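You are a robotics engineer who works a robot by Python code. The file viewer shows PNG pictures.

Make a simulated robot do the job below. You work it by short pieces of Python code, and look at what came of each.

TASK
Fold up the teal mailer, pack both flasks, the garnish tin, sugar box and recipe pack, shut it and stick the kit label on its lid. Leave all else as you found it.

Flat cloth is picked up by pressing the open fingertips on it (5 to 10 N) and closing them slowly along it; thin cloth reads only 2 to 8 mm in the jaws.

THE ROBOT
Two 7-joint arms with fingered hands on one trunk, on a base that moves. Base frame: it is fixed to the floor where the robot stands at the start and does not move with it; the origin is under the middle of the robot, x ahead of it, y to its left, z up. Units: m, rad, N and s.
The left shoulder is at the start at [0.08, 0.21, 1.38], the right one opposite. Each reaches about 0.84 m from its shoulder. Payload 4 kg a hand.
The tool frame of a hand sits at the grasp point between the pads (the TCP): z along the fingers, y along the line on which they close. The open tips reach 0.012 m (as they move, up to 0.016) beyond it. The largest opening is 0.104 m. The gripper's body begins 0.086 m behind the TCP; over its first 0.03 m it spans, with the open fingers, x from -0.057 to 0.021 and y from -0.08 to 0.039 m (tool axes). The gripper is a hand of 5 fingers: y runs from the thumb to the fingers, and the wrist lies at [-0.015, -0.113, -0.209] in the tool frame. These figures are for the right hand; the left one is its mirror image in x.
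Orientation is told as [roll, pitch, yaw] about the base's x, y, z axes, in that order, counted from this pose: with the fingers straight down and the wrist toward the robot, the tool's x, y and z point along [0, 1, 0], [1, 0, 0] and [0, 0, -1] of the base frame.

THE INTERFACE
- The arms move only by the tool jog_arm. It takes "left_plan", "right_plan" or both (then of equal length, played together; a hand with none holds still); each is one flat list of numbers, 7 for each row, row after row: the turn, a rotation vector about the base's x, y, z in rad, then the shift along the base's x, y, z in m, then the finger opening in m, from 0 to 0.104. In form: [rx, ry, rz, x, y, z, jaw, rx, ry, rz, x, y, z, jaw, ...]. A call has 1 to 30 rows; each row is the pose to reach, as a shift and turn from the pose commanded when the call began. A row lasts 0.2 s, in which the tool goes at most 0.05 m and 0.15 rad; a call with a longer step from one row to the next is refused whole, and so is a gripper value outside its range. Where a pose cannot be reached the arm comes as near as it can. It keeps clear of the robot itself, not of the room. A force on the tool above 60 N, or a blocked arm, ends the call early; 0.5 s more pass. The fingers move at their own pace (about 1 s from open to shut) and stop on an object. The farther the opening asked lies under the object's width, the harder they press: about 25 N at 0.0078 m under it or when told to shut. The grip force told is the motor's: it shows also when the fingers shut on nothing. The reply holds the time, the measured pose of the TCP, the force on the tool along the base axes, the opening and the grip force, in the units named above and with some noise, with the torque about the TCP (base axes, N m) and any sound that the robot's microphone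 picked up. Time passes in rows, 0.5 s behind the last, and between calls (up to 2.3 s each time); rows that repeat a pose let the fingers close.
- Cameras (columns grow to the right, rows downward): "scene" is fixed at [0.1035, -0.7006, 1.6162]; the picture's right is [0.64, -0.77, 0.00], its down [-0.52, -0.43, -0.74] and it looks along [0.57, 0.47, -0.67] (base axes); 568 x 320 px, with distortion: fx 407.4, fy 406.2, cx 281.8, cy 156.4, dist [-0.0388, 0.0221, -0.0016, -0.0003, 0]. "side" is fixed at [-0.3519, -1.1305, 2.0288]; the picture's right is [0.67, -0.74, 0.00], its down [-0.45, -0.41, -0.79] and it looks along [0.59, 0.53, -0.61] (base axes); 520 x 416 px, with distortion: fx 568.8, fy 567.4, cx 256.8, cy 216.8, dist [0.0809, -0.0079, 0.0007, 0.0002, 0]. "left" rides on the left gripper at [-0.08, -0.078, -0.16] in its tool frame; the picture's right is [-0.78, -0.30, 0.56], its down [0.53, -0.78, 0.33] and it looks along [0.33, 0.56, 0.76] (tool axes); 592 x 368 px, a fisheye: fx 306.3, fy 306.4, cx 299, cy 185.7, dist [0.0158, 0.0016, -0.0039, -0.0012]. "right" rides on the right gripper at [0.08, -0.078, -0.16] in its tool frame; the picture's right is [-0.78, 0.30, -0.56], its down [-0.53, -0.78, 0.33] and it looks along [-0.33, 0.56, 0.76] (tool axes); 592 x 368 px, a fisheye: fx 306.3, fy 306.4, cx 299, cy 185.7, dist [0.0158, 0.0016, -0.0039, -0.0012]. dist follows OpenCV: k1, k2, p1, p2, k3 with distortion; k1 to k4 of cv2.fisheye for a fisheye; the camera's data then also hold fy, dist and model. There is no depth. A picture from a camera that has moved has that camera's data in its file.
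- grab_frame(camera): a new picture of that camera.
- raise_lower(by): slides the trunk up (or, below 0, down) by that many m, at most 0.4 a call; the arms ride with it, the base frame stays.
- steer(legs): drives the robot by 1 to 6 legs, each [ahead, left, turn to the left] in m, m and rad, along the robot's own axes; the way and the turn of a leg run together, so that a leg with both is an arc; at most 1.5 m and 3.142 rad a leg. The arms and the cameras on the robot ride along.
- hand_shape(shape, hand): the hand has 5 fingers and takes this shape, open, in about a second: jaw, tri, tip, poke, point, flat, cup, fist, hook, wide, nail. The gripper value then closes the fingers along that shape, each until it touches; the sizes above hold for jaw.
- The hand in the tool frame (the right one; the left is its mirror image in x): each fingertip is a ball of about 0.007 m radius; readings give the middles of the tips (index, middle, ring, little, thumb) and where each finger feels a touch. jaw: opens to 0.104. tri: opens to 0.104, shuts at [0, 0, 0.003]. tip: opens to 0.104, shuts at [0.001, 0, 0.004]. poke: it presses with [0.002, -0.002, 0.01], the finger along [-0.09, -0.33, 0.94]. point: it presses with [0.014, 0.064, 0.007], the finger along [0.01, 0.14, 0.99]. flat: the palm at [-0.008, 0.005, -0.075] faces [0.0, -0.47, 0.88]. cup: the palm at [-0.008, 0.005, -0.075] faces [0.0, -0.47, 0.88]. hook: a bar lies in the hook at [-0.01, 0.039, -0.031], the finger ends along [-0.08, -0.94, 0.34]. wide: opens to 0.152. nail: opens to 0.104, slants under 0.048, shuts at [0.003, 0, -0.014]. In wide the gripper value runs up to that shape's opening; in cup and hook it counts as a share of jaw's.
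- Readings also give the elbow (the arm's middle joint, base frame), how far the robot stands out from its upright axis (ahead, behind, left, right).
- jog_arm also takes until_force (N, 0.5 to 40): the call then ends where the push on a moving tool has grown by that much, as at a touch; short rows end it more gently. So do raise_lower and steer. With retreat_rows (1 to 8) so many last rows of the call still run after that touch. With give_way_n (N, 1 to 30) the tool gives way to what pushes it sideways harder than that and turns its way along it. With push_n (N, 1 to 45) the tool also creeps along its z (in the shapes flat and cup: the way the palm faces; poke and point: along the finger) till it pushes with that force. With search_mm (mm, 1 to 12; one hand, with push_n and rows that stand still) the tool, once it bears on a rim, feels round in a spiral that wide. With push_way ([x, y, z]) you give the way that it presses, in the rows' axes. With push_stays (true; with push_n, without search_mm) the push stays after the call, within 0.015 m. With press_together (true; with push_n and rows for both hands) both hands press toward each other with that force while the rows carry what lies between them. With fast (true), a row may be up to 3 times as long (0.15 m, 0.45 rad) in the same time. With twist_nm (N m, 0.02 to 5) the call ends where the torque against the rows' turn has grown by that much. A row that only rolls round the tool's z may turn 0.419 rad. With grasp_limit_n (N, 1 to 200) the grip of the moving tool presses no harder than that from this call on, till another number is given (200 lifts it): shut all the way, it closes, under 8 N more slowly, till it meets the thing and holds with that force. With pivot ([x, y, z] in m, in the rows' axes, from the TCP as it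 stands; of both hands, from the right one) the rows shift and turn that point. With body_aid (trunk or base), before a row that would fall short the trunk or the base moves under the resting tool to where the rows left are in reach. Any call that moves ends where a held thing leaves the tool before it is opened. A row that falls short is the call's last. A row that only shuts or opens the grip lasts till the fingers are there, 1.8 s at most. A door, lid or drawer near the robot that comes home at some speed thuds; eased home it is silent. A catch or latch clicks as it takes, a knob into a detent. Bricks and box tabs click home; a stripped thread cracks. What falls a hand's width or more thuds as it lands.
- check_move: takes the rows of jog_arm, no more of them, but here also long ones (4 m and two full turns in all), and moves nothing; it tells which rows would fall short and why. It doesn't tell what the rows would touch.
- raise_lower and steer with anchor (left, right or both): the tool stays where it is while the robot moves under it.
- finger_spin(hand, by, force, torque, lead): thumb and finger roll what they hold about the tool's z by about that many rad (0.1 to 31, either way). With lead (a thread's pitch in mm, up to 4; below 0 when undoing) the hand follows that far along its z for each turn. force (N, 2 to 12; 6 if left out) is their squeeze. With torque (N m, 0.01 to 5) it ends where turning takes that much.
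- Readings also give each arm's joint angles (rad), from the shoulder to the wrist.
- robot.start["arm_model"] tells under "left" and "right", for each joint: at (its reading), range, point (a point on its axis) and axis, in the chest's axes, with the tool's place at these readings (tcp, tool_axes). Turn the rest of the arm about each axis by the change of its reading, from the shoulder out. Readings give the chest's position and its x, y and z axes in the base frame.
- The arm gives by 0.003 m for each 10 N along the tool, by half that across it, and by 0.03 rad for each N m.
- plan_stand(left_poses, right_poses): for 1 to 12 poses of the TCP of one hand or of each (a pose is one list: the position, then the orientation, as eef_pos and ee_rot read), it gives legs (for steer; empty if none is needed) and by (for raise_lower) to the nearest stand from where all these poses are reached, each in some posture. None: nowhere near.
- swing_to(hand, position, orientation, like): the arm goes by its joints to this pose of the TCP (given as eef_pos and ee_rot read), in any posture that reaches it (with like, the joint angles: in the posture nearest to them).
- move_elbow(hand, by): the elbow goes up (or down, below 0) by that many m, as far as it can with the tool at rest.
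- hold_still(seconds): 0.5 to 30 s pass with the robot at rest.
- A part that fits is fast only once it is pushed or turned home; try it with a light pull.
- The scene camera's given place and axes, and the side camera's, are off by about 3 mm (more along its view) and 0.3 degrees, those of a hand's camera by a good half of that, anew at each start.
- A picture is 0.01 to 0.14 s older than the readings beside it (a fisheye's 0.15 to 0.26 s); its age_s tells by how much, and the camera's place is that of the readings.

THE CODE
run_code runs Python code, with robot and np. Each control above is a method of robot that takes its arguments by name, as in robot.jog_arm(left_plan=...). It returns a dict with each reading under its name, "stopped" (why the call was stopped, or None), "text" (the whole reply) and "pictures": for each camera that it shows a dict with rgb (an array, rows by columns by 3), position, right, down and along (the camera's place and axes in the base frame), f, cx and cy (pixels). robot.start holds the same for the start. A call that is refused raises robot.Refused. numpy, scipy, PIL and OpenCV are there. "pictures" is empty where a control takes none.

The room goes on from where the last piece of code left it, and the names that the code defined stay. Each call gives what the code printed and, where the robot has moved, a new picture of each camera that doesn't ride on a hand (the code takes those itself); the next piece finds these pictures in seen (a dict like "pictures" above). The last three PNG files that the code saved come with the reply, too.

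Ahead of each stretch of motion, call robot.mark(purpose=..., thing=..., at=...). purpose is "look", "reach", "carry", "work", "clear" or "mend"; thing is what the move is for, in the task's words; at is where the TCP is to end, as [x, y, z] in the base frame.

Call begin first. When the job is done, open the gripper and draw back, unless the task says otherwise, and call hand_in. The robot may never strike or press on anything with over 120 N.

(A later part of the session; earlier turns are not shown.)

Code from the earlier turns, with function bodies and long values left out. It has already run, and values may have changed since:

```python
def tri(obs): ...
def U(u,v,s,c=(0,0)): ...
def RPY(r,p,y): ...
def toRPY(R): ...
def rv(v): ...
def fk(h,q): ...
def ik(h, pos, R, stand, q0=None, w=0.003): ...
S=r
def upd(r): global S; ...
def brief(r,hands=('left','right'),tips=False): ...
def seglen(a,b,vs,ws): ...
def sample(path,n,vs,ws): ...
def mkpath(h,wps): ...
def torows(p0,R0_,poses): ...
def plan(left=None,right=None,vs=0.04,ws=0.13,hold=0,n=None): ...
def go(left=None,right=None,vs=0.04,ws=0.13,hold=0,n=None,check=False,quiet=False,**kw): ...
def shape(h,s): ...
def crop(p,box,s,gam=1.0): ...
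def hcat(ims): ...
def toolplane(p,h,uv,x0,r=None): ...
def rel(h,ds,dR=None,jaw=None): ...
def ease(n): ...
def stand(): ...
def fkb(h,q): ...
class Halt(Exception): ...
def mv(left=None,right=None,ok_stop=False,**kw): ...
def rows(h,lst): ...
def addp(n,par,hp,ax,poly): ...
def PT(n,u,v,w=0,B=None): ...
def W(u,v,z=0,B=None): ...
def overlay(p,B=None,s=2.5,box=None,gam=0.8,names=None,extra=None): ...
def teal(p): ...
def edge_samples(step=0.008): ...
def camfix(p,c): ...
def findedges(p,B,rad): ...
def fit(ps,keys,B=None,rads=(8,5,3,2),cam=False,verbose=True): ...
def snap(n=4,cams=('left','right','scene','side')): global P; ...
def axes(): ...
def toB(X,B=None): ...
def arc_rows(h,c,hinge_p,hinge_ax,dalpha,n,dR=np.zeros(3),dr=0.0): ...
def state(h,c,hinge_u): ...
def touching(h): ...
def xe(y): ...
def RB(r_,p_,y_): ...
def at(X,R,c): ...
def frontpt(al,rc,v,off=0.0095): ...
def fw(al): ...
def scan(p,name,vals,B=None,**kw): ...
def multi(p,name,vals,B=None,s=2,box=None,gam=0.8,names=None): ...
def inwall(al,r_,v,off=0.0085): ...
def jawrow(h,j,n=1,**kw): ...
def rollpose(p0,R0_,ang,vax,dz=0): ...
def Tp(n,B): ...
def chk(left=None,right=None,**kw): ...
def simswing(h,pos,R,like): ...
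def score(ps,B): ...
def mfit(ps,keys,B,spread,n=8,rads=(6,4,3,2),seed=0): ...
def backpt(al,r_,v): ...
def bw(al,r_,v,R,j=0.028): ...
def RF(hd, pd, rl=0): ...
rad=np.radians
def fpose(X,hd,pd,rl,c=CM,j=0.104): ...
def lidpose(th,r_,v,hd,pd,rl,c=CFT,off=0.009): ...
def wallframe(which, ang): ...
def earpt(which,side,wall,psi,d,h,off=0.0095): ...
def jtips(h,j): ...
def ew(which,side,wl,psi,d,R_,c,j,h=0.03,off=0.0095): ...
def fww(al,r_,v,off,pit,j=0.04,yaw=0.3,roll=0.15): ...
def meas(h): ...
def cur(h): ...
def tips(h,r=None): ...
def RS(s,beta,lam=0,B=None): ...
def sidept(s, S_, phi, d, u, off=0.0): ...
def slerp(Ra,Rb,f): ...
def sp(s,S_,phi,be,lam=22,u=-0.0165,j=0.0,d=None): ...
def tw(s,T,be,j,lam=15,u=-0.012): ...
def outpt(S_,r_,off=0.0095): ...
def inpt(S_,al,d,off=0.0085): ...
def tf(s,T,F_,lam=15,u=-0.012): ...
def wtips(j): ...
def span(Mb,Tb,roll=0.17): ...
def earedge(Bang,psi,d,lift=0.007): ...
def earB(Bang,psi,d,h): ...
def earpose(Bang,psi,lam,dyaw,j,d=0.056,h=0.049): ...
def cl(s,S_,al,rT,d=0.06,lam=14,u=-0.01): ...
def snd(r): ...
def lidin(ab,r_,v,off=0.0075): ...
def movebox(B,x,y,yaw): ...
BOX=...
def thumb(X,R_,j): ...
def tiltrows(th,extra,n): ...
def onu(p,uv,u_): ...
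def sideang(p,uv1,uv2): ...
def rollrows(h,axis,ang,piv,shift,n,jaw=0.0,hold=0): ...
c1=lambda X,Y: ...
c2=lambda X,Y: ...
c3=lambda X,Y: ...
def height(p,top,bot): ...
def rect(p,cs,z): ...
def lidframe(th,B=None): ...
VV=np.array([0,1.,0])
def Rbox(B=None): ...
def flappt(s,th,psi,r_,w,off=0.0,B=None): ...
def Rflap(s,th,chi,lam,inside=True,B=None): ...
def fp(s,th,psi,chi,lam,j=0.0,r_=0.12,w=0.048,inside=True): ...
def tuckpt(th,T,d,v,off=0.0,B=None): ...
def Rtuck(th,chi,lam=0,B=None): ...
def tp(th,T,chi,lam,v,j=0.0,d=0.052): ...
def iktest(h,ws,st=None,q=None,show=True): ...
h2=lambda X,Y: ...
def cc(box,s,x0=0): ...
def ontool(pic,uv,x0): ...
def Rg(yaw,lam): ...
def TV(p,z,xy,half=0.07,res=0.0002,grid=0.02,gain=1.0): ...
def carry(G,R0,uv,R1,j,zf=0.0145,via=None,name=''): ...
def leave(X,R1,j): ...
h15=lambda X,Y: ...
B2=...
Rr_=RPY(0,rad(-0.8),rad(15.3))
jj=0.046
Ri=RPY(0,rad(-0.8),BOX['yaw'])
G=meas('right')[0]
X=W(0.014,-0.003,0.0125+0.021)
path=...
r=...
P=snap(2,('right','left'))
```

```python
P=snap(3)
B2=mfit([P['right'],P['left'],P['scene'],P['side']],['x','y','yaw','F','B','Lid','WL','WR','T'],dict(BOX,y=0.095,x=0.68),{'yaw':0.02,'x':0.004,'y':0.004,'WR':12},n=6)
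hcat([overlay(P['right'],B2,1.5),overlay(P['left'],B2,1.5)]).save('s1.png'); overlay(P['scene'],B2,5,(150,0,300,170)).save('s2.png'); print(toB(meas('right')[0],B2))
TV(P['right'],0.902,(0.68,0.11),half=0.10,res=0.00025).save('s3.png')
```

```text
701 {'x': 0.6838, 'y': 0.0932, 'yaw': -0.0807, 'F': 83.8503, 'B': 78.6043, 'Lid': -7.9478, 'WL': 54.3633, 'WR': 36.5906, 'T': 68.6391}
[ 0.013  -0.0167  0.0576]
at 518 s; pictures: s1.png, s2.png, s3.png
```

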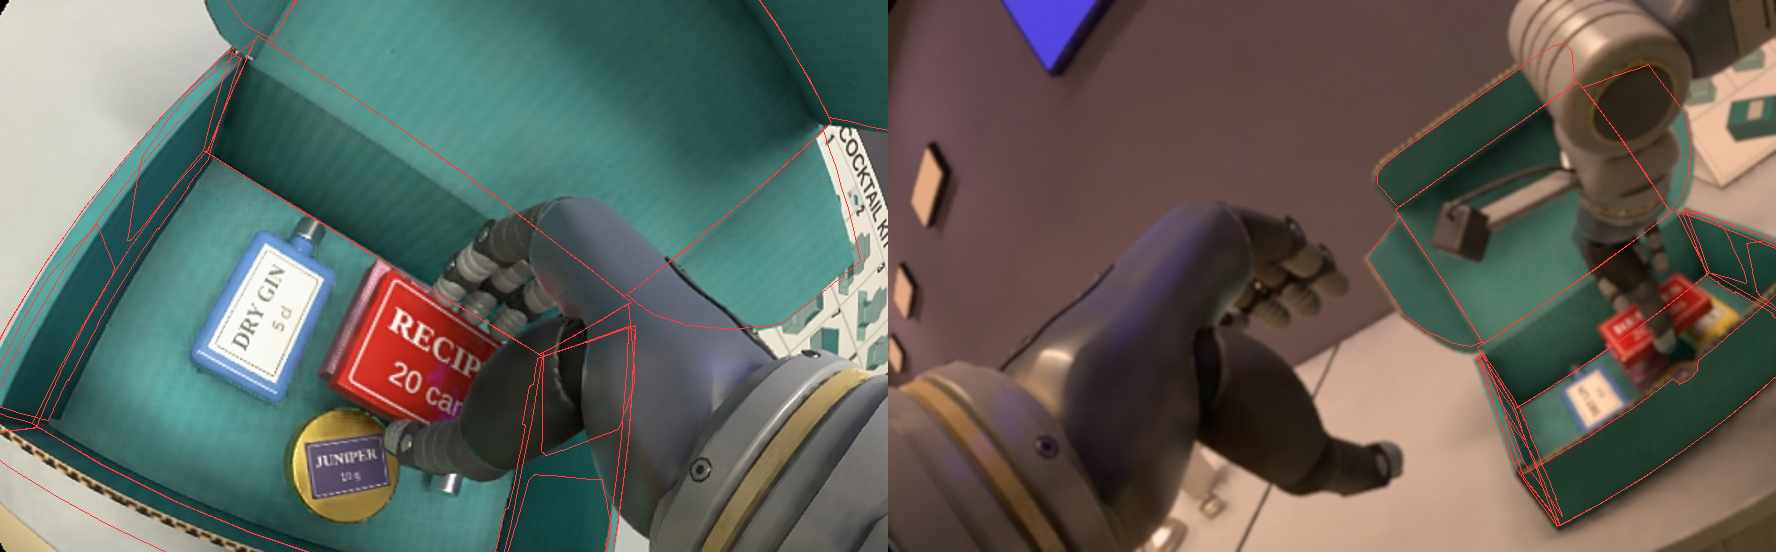

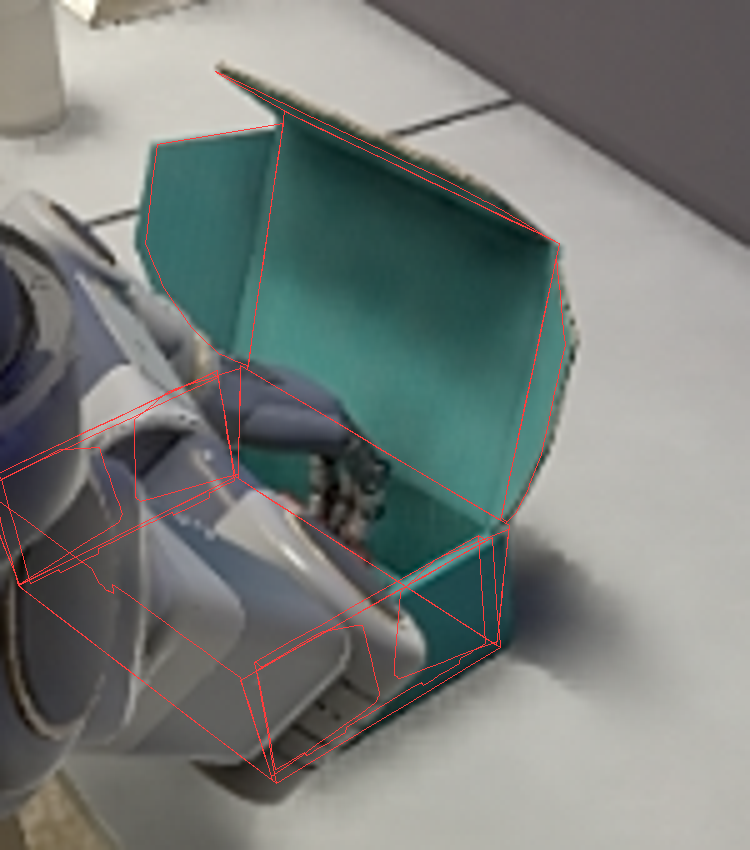

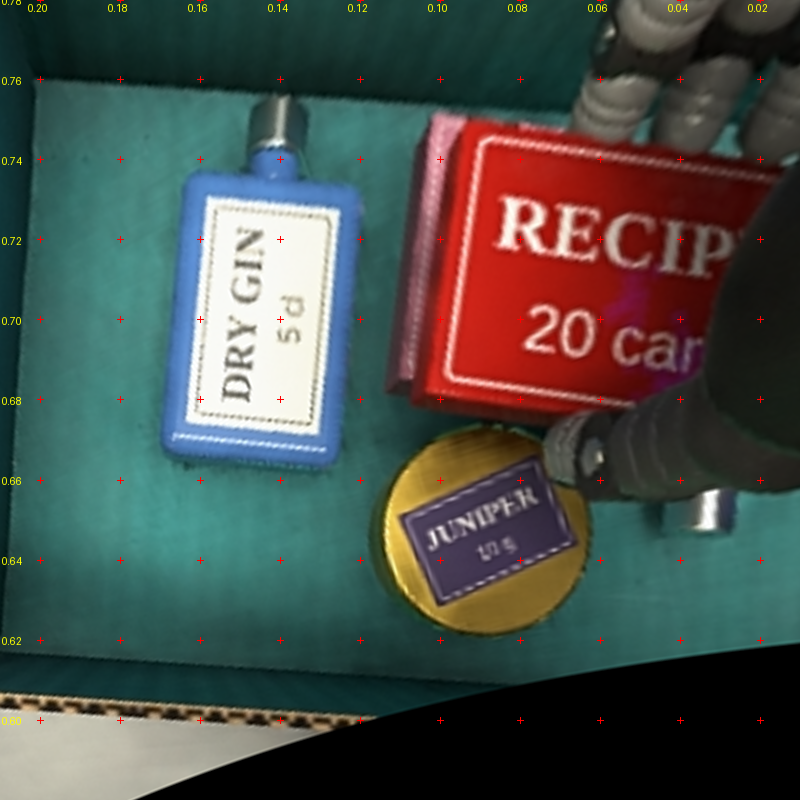

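```python
BOX.update({k:B2[k] for k in ('x','y','yaw','WL','WR','T')}); BOX.update(B=86,Lid=-15); ex,ey,ez=axes()
Ri=RPY(0,rad(-0.8),BOX['yaw']); X=np.array([0.697,0.0895,0.9135])
r=mv(right=[(X+[0,0,0.009],Ri,jj)],vs=0.01,quiet=True); brief(r,('right',))
r=mv(right=[(X-[0,0,0.003],Ri,jj)],vs=0.003,quiet=True,until_force=1.5,ok_stop=True); brief(r,('right',)); snd(r)
P=snap(2,('right','left')); hcat([overlay(P['right'],BOX,1.5),overlay(P['left'],BOX,1.5)]).save('s1.png')
```

```text
t 519.1 stopped: None
  right [0.6981 0.0874 0.9233] rot [-0.006 -0.016 -0.083] F [-0.3 -0.8 -0.2] T [-0.03  0.02 -0.02] op 0.0522 g 8.8 q [-0.62  0.91 -0.83  0.74 -0.02 -1.29  1.35]
  > right_touch: [[0.0058, 0.0267, 0.0045], [-0.0107, 0.0268, 0.0041], [-0.0267, 0.0266, 0.0007], -, [-0.0001, -0.0306, 0.0024]]
  > right joints allow a turn about the tool's z of: [0.524, -1.92]
  > stops so far: 3
t 520.7 stopped: stopped in row 5 (right hand): the force on the tool changed by as much as was asked; the commanded pose now lies on the row's line, as far along as the tool got
  right [0.6967 0.0903 0.9131] rot [ 0.007 -0.017 -0.085] F [ 0.2  0.6 -0.3] T [0.   0.03 0.04] op 0.0522 g 7.6 q [-0.63  0.91 -0.83  0.71 -0.02 -1.26  1.37]
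  > right_touch: [[0.0057, 0.0263, 0.0037], [-0.0107, 0.0267, 0.004], [-0.027, 0.0271, 0.0003], -, [0.0, -0.0312, 0.0033]]
  > right joints allow a turn about the tool's z of: [0.524, -1.92]
  > stops so far: 3
  > stopped in row 5 (right hand): the force on the tool changed by as much as was asked; the commanded pose now lies on the row's line, as far along as the tool got
at 521 s; pictures: scene, side, s1.png
```

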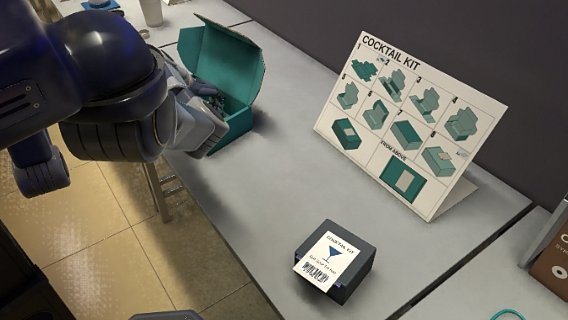

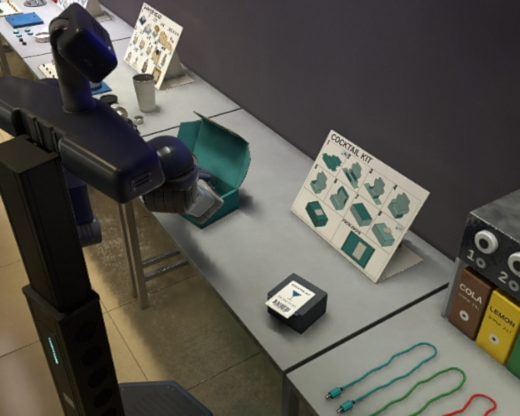

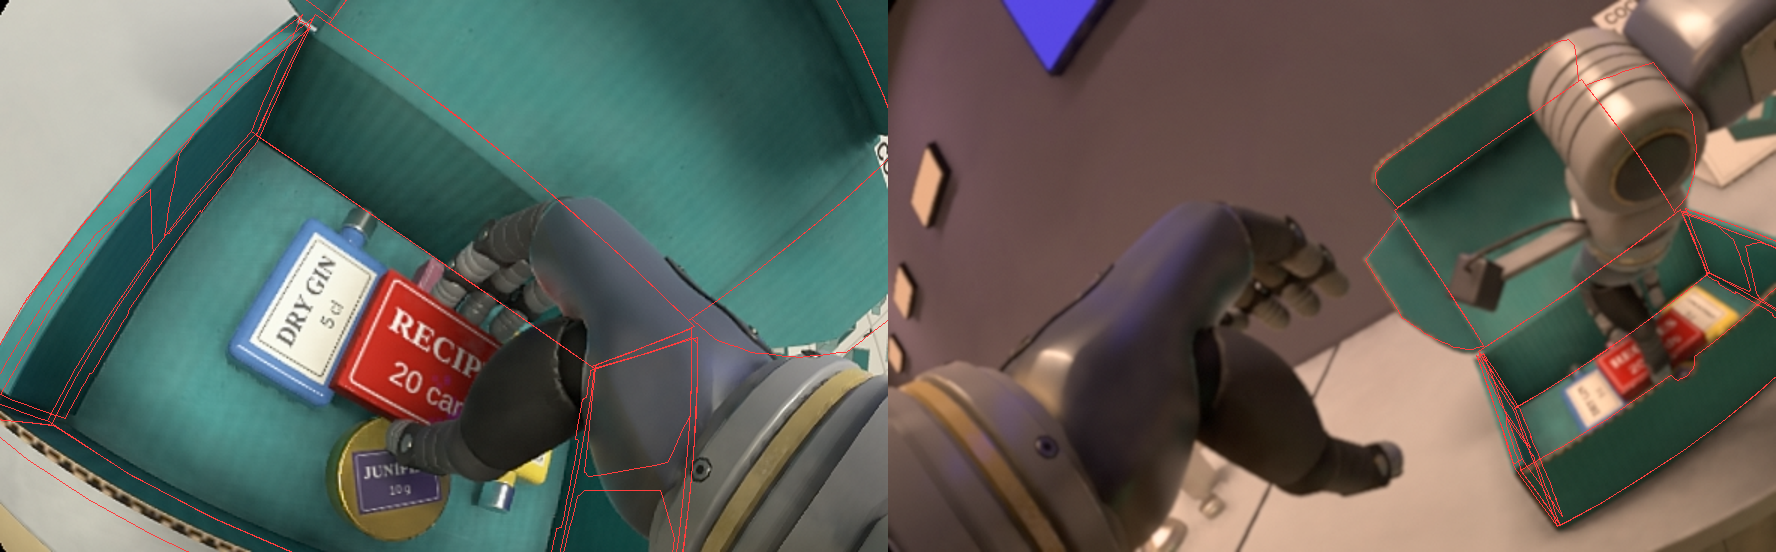

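```python
robot.mark(purpose='clear',thing='recipe pack',at=list(map(float,meas('right')[0]+[0,0,0.08])))
r=jawrow('right',0.066,n=1)
def Rcorner(s,thh,beta,lam,B=None):
    t=rad(thh); rh=np.array([-np.cos(t),0,np.sin(t)]); up=np.array([np.sin(t),0,np.cos(t)]); o=s*VV; b=rad(beta); l=rad(lam)
    z0=-(o*np.cos(b)+up*np.sin(b)); y=-o*np.sin(b)+up*np.cos(b); z=z0*np.cos(l)-rh*np.sin(l)
    return Rbox(B)@np.column_stack([np.cross(y,z),y,z])
def ftips(s,j):
    m=-s
    return np.array([[m*0.006,j/2+0.007,0.004],[-m*0.011,j/2+0.007,0.0035],[-m*0.028,j/2+0.008,0.0],[-m*0.042,j/2+0.007,-0.013]])
def corner(s,th,psi,thh,beta,lam,j,r_=0.10,w=0.04,off=0.0085,B=None):
    return thumb(flappt(s,th,psi,r_,w,off,B),Rcorner(s,thh,beta,lam,B),j)
def fclear(s,pose,th,B=None):
    H,rh,nh=lidframe(th,B); out=[]
    for c in ftips(s,pose[2]):
        X=toB(pose[0]+pose[1]@c,B)-H; out.append((round(X@rh,3),round(s*X[1],3),round(-X@nh-0.0083,4)))
    return out
def seq(s,beta,lam,d0,j=0.044):
    ps0=35 if s<0 else 55
    return [corner(s,109,ps0,109-d0,beta,lam,j,off=0.03),corner(s,107,70,107-d0,beta,lam,j),corner(s,100,97,100-d0*0.8,beta,lam,j),corner(s,70,97,70-d0*0.3,beta,lam,j),corner(s,35,97,35,beta,lam,j)]
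def score_stand(st,beta,lam,d0):
    out=[]
    for h,s in (('left',1),('right',-1)):
        q=np.array([0.4,0.5,-0.3,1.4,0.9,-1.5,0.0]); w6=0; wq=3; we=0
        for w_ in seq(s,beta,lam,d0):
            q,e1,e2,el=ik(h,w_[0],w_[1],st,q); we=max(we,e1+0.1*e2); w6=max(w6,abs(q[5])); wq=min(wq,q[3])
        out.append((round(we,4),round(w6,2),round(wq,2)))
    return out
for st in ((0.245,0.13,-0.08,1.337),(0.21,0.13,-0.08,1.337),(0.245,0.13,-0.08,1.42)):
    for beta,lam,d0 in ((25,10,15),(35,10,15),(45,10,15),(35,30,15),(35,10,30),(45,25,30)):
        print(st,beta,lam,d0,score_stand(st,beta,lam,d0))
```

```text
t 521.8 stopped: None
  right [0.6967 0.09   0.9131] rot [ 0.004 -0.014 -0.085] F [ 0.4 -0.2  0. ] T [0.01 0.01 0.01] op 0.0672 g 0.1 q [-0.63  0.91 -0.83  0.71 -0.03 -1.26  1.37]
  > left_mean force: [0.01, 0.0, 0.02]
  > right_mean force: [-0.15, 0.33, 0.0]
  > right joints allow a turn about the tool's z of: [0.524, -1.92]
  > stops so far: 3
(0.245, 0.13, -0.08, 1.337) 25 10 15 [(np.float64(0.0002), np.float64(1.75), np.float64(0.5)), (np.float64(0.0004), np.float64(1.77), np.float64(0.25))]
(0.245, 0.13, -0.08, 1.337) 35 10 15 [(np.float64(0.0039), np.float64(1.81), np.float64(0.03)), (np.float64(0.0166), np.float64(1.82), np.float64(0.03))]
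(0.245, 0.13, -0.08, 1.337) 45 10 15 [(np.float64(0.0255), np.float64(1.9), np.float64(0.03)), (np.float64(0.0383), np.float64(1.91), np.float64(0.03))]
(0.245, 0.13, -0.08, 1.337) 35 30 15 [(np.float64(0.0002), np.float64(1.72), np.float64(0.55)), (np.float64(0.0003), np.float64(1.74), np.float64(0.33))]
(0.245, 0.13, -0.08, 1.337) 35 10 30 [(np.float64(0.0005), np.float64(1.8), np.float64(0.2)), (np.float64(0.0088), np.float64(1.82), np.float64(0.03))]
(0.245, 0.13, -0.08, 1.337) 45 25 30 [(np.float64(0.0003), np.float64(1.79), np.float64(0.39)), (np.float64(0.001), np.float64(1.81), np.float64(0.06))]
(0.21, 0.13, -0.08, 1.337) 25 10 15 [(np.float64(0.0022), np.float64(1.75), np.float64(0.03)), (np.float64(0.0135), np.float64(1.75), np.float64(0.03))]
(0.21, 0.13, -0.08, 1.337) 35 10 15 [(np.float64(0.025), np.float64(1.78), np.float64(0.03)), (np.float64(0.0363), np.float64(1.78), np.float64(0.03))]
(0.21, 0.13, -0.08, 1.337) 45 10 15 [(np.float64(0.0471), np.float64(1.86), np.float64(0.03)), (np.float64(0.0586), np.float64(1.86), np.float64(0.03))]
(0.21, 0.13, -0.08, 1.337) 35 30 15 [(np.float64(0.0009), np.float64(1.68), np.float64(0.08)), (np.float64(0.0114), np.float64(1.68), np.float64(0.03))]
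(0.21, 0.13, -0.08, 1.337) 35 10 30 [(np.float64(0.0173), np.float64(1.79), np.float64(0.03)), (np.float64(0.0287), np.float64(1.79), np.float64(0.03))]
(0.21, 0.13, -0.08, 1.337) 45 25 30 [(np.float64(0.0102), np.float64(1.76), np.float64(0.03)), (np.float64(0.0216), np.float64(1.76), np.float64(0.03))]
(0.245, 0.13, -0.08, 1.42) 25 10 15 [(np.float64(0.0099), np.float64(1.77), np.float64(0.03)), (np.float64(0.0219), np.float64(1.78), np.float64(0.03))]
(0.245, 0.13, -0.08, 1.42) 35 10 15 [(np.float64(0.0309), np.float64(1.77), np.float64(0.03)), (np.float64(0.043), np.float64(1.78), np.float64(0.03))]
(0.245, 0.13, -0.08, 1.42) 45 10 15 [(np.float64(0.0514), np.float64(1.81), np.float64(0.03)), (np.float64(0.0637), np.float64(1.82), np.float64(0.03))]
(0.245, 0.13, -0.08, 1.42) 35 30 15 [(np.float64(0.0009), np.float64(1.62), np.float64(0.07)), (np.float64(0.0125), np.float64(1.63), np.float64(0.03))]
(0.245, 0.13, -0.08, 1.42) 35 10 30 [(np.float64(0.0225), np.float64(1.77), np.float64(0.03)), (np.float64(0.0346), np.float64(1.78), np.float64(0.03))]
(0.245, 0.13, -0.08, 1.42) 45 25 30 [(np.float64(0.0096), np.float64(1.7), np.float64(0.03)), (np.float64(0.0218), np.float64(1.71), np.float64(0.03))]
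at 522 s; pictures: scene, side
```

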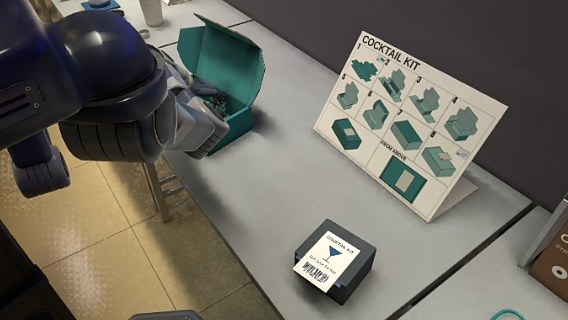

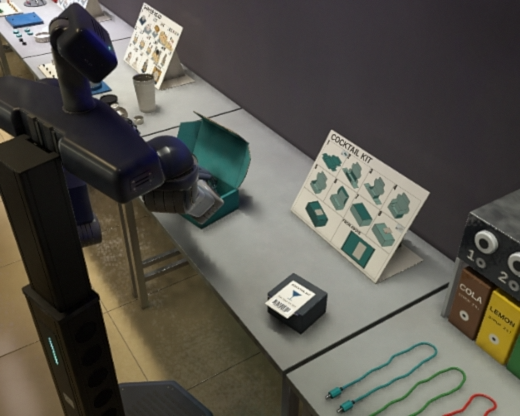

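```python
for st in ((0.243,0.12,-0.08,1.29),(0.243,0.12,0.0,1.29),(0.243,0.12,-0.08,1.25)):
    for beta,lam,d0 in ((30,15,15),(32,25,15),(38,25,15)):
        print(st,beta,lam,d0,[tuple(float(x) for x in t) for t in score_stand(st,beta,lam,d0)])
st=(0.243,0.12,0.0,1.29)
for h,s in (('left',1),('right',-1)):
    ws=seq(s,32,22,12); iktest(h,ws,st=st,q=np.array([0.4,0.5,-0.3,1.4,0.9,-1.5,0.0]))
    for w_,th_ in zip(ws,(109,107,100,70,35)): print([tuple(float(x) for x in t) for t in fclear(s,w_,th_)])
```

```text
(0.243, 0.12, -0.08, 1.29) 30 15 15 [(0.0002, 1.77, 0.55), (0.0002, 1.74, 0.42)]
(0.243, 0.12, -0.08, 1.29) 32 25 15 [(0.0001, 1.77, 0.64), (0.0002, 1.74, 0.53)]
(0.243, 0.12, -0.08, 1.29) 38 25 15 [(0.0002, 1.83, 0.46), (0.0004, 1.81, 0.29)]
(0.243, 0.12, 0.0, 1.29) 30 15 15 [(0.0002, 1.74, 0.41), (0.0002, 1.77, 0.55)]
(0.243, 0.12, 0.0, 1.29) 32 25 15 [(0.0002, 1.73, 0.51), (0.0001, 1.78, 0.65)]
(0.243, 0.12, 0.0, 1.29) 38 25 15 [(0.0004, 1.8, 0.27), (0.0002, 1.84, 0.46)]
(0.243, 0.12, -0.08, 1.25) 30 15 15 [(0.0001, 1.8, 0.67), (0.0002, 1.76, 0.55)]
(0.243, 0.12, -0.08, 1.25) 32 25 15 [(0.0001, 1.81, 0.73), (0.0001, 1.78, 0.62)]
(0.243, 0.12, -0.08, 1.25) 38 25 15 [(0.0002, 1.86, 0.56), (0.0002, 1.85, 0.42)]
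[0.826 0.232 1.056] [ 0.24  1.06 -0.05  0.42  1.27 -1.75 -0.27] 0.0001 0.001 [0.57 0.39 1.13]
[0.802 0.208 1.064] [ 0.21  0.91 -0.04  0.72  1.29 -1.75 -0.15] 0.0 0.0 [0.54 0.38 1.09]
[0.782 0.191 1.066] [ 0.19  0.8  -0.03  0.92  1.31 -1.73 -0.13] 0.0 0.0 [0.52 0.37 1.07]
[0.73  0.195 1.051] [ 0.22  0.52  0.    1.3   1.36 -1.7  -0.43] 0.0 0.0 [0.45 0.36 1.02]
[0.687 0.199 1.006] [ 0.25  0.25  0.05  1.44  1.49 -1.64 -1.08] 0.0 0.0 [0.38 0.34 0.99]
[(0.115, 0.129, 0.0224), (0.101, 0.135, 0.0291), (0.088, 0.142, 0.038), (0.082, 0.158, 0.0478)]
[(0.115, 0.103, 0.0032), (0.101, 0.109, 0.01), (0.088, 0.117, 0.0188), (0.082, 0.132, 0.0287)]
[(0.113, 0.085, -0.0022), (0.098, 0.091, 0.0039), (0.085, 0.099, 0.0122), (0.079, 0.114, 0.0218)]
[(0.108, 0.085, -0.0011), (0.093, 0.091, 0.0035), (0.079, 0.099, 0.0103), (0.071, 0.114, 0.0191)]
[(0.105, 0.085, -0.0007), (0.09, 0.091, 0.0029), (0.075, 0.099, 0.0089), (0.067, 0.114, 0.0172)]
[ 0.818 -0.07   1.051] [ 0.42  0.97 -0.05  0.57  1.28 -1.78 -0.22] 0.0001 0.001 [ 0.54 -0.19  1.1 ]
[ 0.782 -0.039  1.064] [ 0.39  0.78 -0.04  0.94  1.31 -1.79 -0.06] 0.0 0.0 [ 0.5  -0.16  1.06]
[ 0.765 -0.019  1.066] [ 0.37  0.68 -0.03  1.11  1.32 -1.77 -0.06] 0.0 0.0 [ 0.48 -0.15  1.04]
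[ 0.713 -0.015  1.051] [ 0.41  0.42  0.01  1.44  1.37 -1.72 -0.39] 0.0 0.0 [ 0.42 -0.13  1.01]
[ 0.67  -0.012  1.006] [ 0.44  0.14  0.05  1.56  1.5  -1.67 -1.06] 0.0 0.0 [ 0.34 -0.1   0.99]
[(0.115, 0.132, 0.0395), (0.101, 0.137, 0.0463), (0.088, 0.145, 0.0551), (0.082, 0.16, 0.065)]
[(0.115, 0.103, 0.0032), (0.101, 0.109, 0.01), (0.088, 0.117, 0.0188), (0.082, 0.132, 0.0287)]
[(0.113, 0.085, -0.0022), (0.098, 0.091, 0.0039), (0.085, 0.099, 0.0122), (0.079, 0.114, 0.0218)]
[(0.108, 0.085, -0.0011), (0.093, 0.091, 0.0035), (0.079, 0.099, 0.0103), (0.071, 0.114, 0.0191)]
[(0.105, 0.085, -0.0007), (0.09, 0.091, 0.0029), (0.075, 0.099, 0.0089), (0.067, 0.114, 0.0172)]
at 522 s; pictures: none, as the robot has not moved
```

```python
p,R_=meas('right'); Rc=Rcorner(-1,97,32,22)
path=[(p+[-0.003,0,0.03],R_,0.066),(p+[-0.02,-0.003,0.09],R_,0.062),(np.array([0.64,0.0,1.03]),slerp(R_,Rc,0.2),0.055),(np.array([0.665,-0.115,1.07]),slerp(R_,Rc,0.6),0.047)]
print(chk(right=path)); iktest('right',path[-1:],st=(0.243,0.12,0.0,1.337))
r=mv(right=path[:2],vs=0.03,hold=1,quiet=True)
P=snap(3,('right','left')); PK=P['right']; hcat([overlay(P['right'],BOX,1.5),overlay(P['left'],BOX,1.5)]).save('s1.png')
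robot.mark(purpose='reach',thing='teal mailer (lid flaps)',at=list(map(float,corner(-1,109,35,97,32,22,0.047,off=0.03)[0])))
r=mv(right=path[2:],vs=0.04,quiet=True)
r=upd(robot.steer(legs=[[0.052,0.2295,0.0]],anchor='right')); brief(r)
print([l for l in S['text'].split('\n') if l.startswith(('stands','robot x','trunk','chest'))])
P=snap(3)
B2=mfit([P['right'],P['left'],P['scene'],P['side']],['x','y','yaw','F','B','Lid','WL','WR','T'],BOX,{'yaw':0.015,'x':0.003,'y':0.003,'WR':6,'B':2},n=5)
hcat([overlay(P['right'],B2,1.5),overlay(P['left'],B2,1.5)]).save('s2.png')
```

```text
9 rows: every row is in reach
True
[ 0.665 -0.115  1.07 ] [ 0.59  0.42  0.    1.7   0.94 -1.98 -0.07] 0.0001 0.0 [ 0.41 -0.15  1.06]
t 531.0 stopped: None
  left [0.6141 0.4779 1.1079] rot [-0.007 -0.747 -0.148] F [ 0.4  0.1 -0.5] T [ 0.01  0.   -0.03] op 0.0687 g 0.0 q [ 0.98 -0.13  0.22  2.13  1.35 -1.43 -1.1 ]
  right [ 0.6639 -0.1125  1.0691] rot [0.745 0.147 0.237] F [-0.6 -0.3  0.7] T [ 0.01  0.   -0.02] op 0.0463 g 0.1 q [ 0.79  0.43 -0.24  1.7   1.03 -1.92 -0.02]
  > stops so far: 3
['trunk travel left (down, up): [-0.712, 0.128]', 'robot x, y, heading: [0.2428, 0.1251, 0.003]', 'stands out: [0.496, 0.27, 0.455, 0.465]', 'chest position: [0.2419, 0.1253, 1.3362]', 'chest axes: [[1.0, 0.0012, -0.0015], [-0.0012, 1.0, 0.0004], [0.0015, -0.0004, 1.0]]']
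945 {'x': 0.6841, 'y': 0.0904, 'yaw': -0.0656, 'F': 90.8671, 'B': 89.371, 'Lid': -23.2414, 'WL': 54.4979, 'WR': 39.9305, 'T': 70.528}
at 531 s; pictures: scene, side, s1.png, s2.png
```

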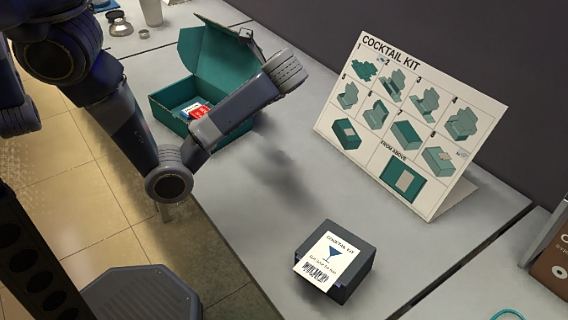

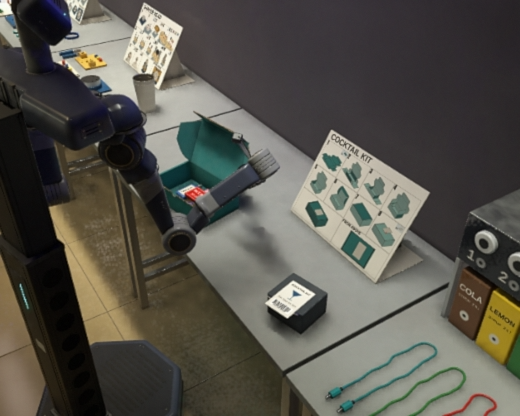

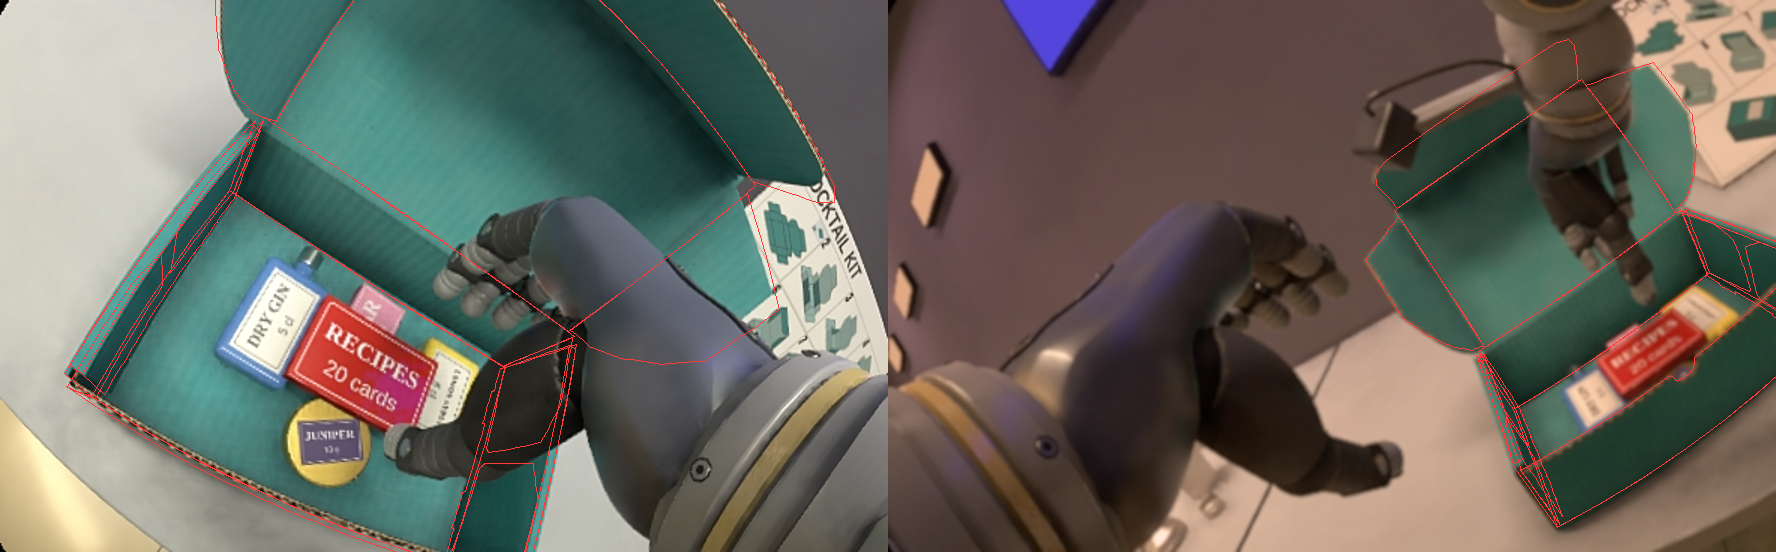

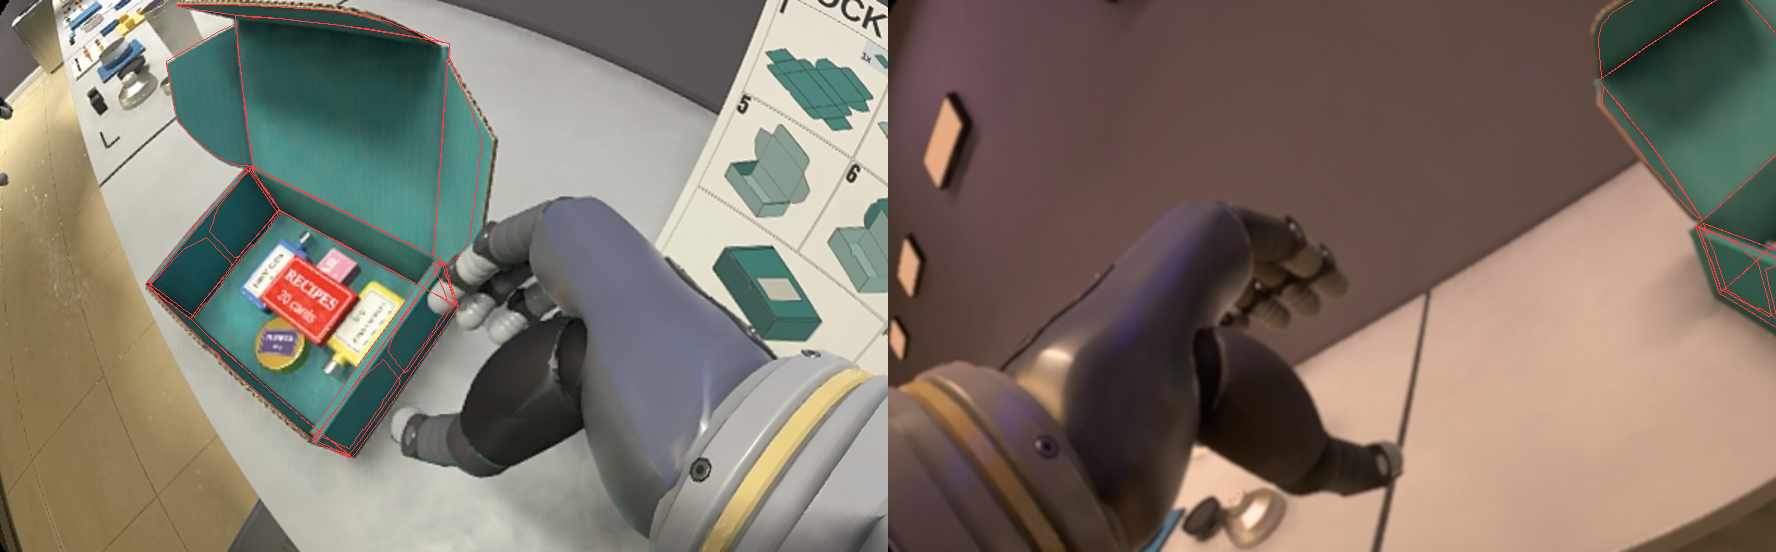

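```python
BOX.update(x=0.684,y=0.0905,yaw=-0.07,F=88,B=87.5,Lid=-20,WL=55,WR=31,T=70); ex,ey,ez=axes()
r=upd(robot.raise_lower(by=-0.045))
th=112.5; BE,LA,JC=32,22,0.047
preL=corner(1,th,55,100,BE,LA,JC,off=0.028); preR=corner(-1,th,33,100,BE,LA,JC,off=0.026)
RL=meas('left')[1]; RR=meas('right')[1]
pl=[(W(0.03,0.27,0.18),slerp(RL,preL[1],0.7),JC),(W(0.11,0.20,0.175),preL[1],JC),preL]
pr_=[(W(0.04,-0.225,0.155),slerp(RR,preR[1],0.6),JC),(W(0.13,-0.215,0.165),preR[1],JC),preR]
print(toB(preL[0]),toB(preR[0]),chk(left=pl,right=pr_))
r=mv(left=pl,right=pr_,vs=0.03,hold=2,quiet=True); brief(r)
P=snap(3)
B2=mfit([P['right'],P['left'],P['scene'],P['side']],['x','y','yaw','B','Lid','WL','WR','T'],BOX,{'yaw':0.015,'x':0.003,'y':0.003,'WR':6,'B':2},n=5)
hcat([overlay(P['right'],B2,1.5),overlay(P['left'],B2,1.5)]).save('s1.png'); overlay(P['scene'],B2,5,(120,0,320,170)).save('s2.png')
```

```text
15 rows: every row is in reach
[0.1347 0.147  0.1711] [ 0.1501 -0.1489  0.1647] True
t 536.7 stopped: None
  left [0.8258 0.2281 1.0533] rot [-1.281  0.15  -0.637] F [0.1 0.4 1.2] T [-0.01 -0.01 -0.05] op 0.0469 g 0.0 q [ 0.23  1.06 -0.06  0.42  1.27 -1.74 -0.22]
  right [ 0.8243 -0.0673  1.0456] rot [1.282 0.148 0.498] F [ 0.2  0.3 -0.1] T [0.02 0.01 0.01] op 0.0463 g 0.0 q [ 0.45  1.03 -0.22  0.44  1.42 -1.74 -0.23]
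  > left_mean force: [-0.04, -0.22, -0.04]
  > right_mean force: [0.36, 0.01, 0.13]
  > left joints allow a turn about the tool's z of: [0.175, -1.396]
  > right joints allow a turn about the tool's z of: [1.396, -0.175]
  > stops so far: 3
927 {'x': 0.6878, 'y': 0.0929, 'yaw': -0.0545, 'B': 87.9242, 'Lid': -19.4619, 'WL': 56.0312, 'WR': 33.8261, 'T': 67.3576}
at 537 s; pictures: scene, side, s1.png, s2.png
```

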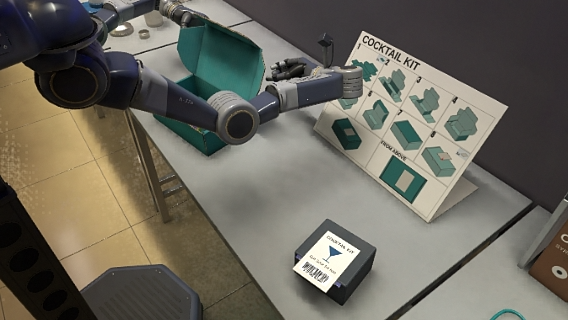

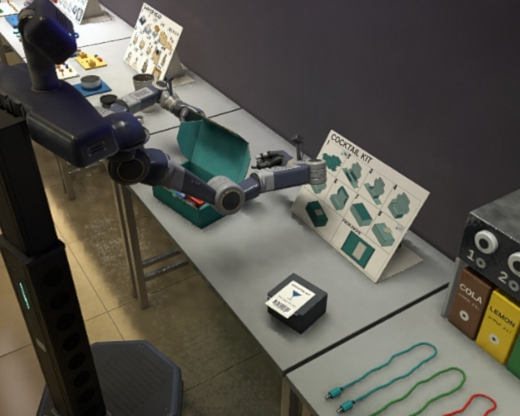

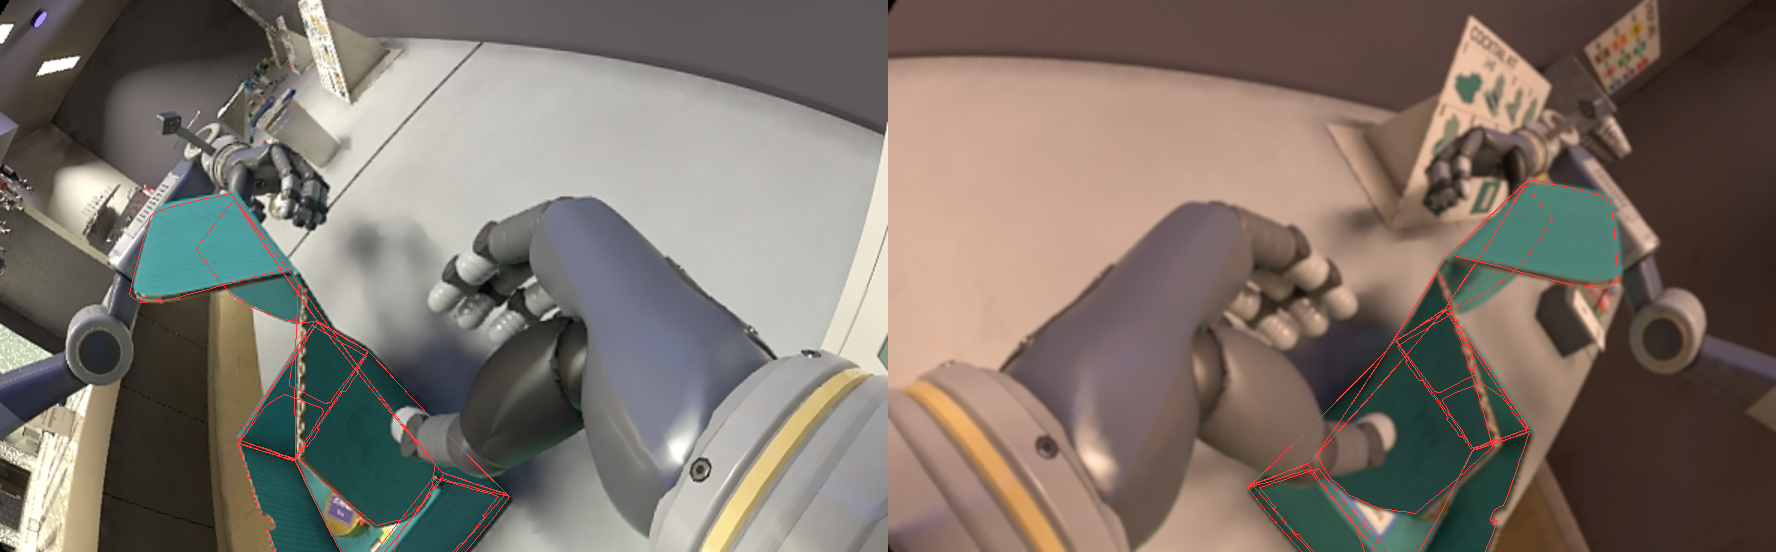

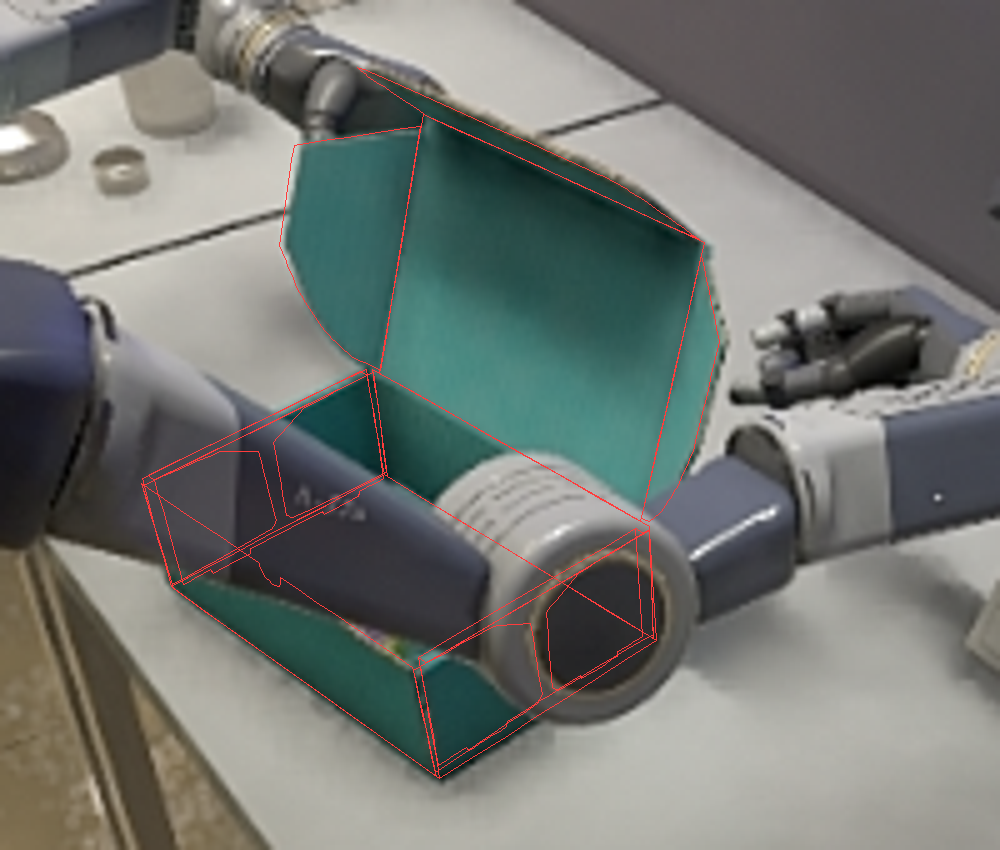

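```python
BOX.update({k:B2[k] for k in ('x','y','yaw','B','Lid','WL','WR','T')}); ex,ey,ez=axes()
L1_=[corner(1,111,56,100,BE,LA,JC,off=0.012),corner(1,110,62,99,BE,LA,JC),corner(1,108,74,97,BE,LA,JC),corner(1,105,87,95,BE,LA,JC),corner(1,100,99,91,BE,LA,JC)]
R1_=[corner(-1,111,36,100,BE,LA,JC,off=0.010),corner(-1,110,52,99,BE,LA,JC),corner(-1,108,70,97,BE,LA,JC),corner(-1,105,86,95,BE,LA,JC),corner(-1,100,100,91,BE,LA,JC)]
robot.mark(purpose='work',thing='teal mailer (fold the lid flaps in and lower the lid)',at=list(map(float,corner(-1,35,98,35,BE,LA,JC)[0])))
r=mv(left=L1_,right=R1_,n=10,hold=1,quiet=True); brief(r)
P=snap(3)
B2=mfit([P['right'],P['left'],P['scene'],P['side']],['x','y','yaw','B','Lid','WL','WR','T'],dict(BOX,Lid=-8,WL=98,WR=98),{'yaw':0.015,'x':0.004,'y':0.004,'WR':6,'WL':6,'Lid':4},n=6)
hcat([overlay(P['right'],B2,1.5),overlay(P['left'],B2,1.5)]).save('s1.png'); overlay(P['scene'],B2,5,(120,0,320,170)).save('s2.png')
```

```text
t 539.4 stopped: None
  left [0.7826 0.1923 1.0672] rot [-1.196  0.012 -0.611] F [0.  6.8 0.8] T [ 0.03  0.07 -0.21] op 0.0491 g 0.0 q [ 0.21  0.78 -0.07  0.96  1.33 -1.7  -0.1 ]
  right [ 0.7704 -0.0171  1.0677] rot [1.197 0.017 0.51 ] F [ 0.8 -8.9  1.5] T [-0.04  0.1   0.4 ] op 0.0496 g 0.1 q [ 0.48  0.74 -0.24  1.04  1.45 -1.72 -0.06]
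  > left_touch: [-, -, -, -, [-0.0009, -0.0303, 0.0071]]
  > right_touch: [-, -, -, -, [0.0033, -0.0398, 0.0106]]
  > left joints allow a turn about the tool's z of: [0.873, -1.92]
  > right joints allow a turn about the tool's z of: [2.094, -0.873]
  > stops so far: 3
692 {'x': 0.6664, 'y': 0.1039, 'yaw': -0.0795, 'B': 94.6071, 'Lid': -13.5696, 'WL': 114.0633, 'WR': 121.6974, 'T': 65.5853}
at 540 s; pictures: scene, side, s1.png, s2.png
```

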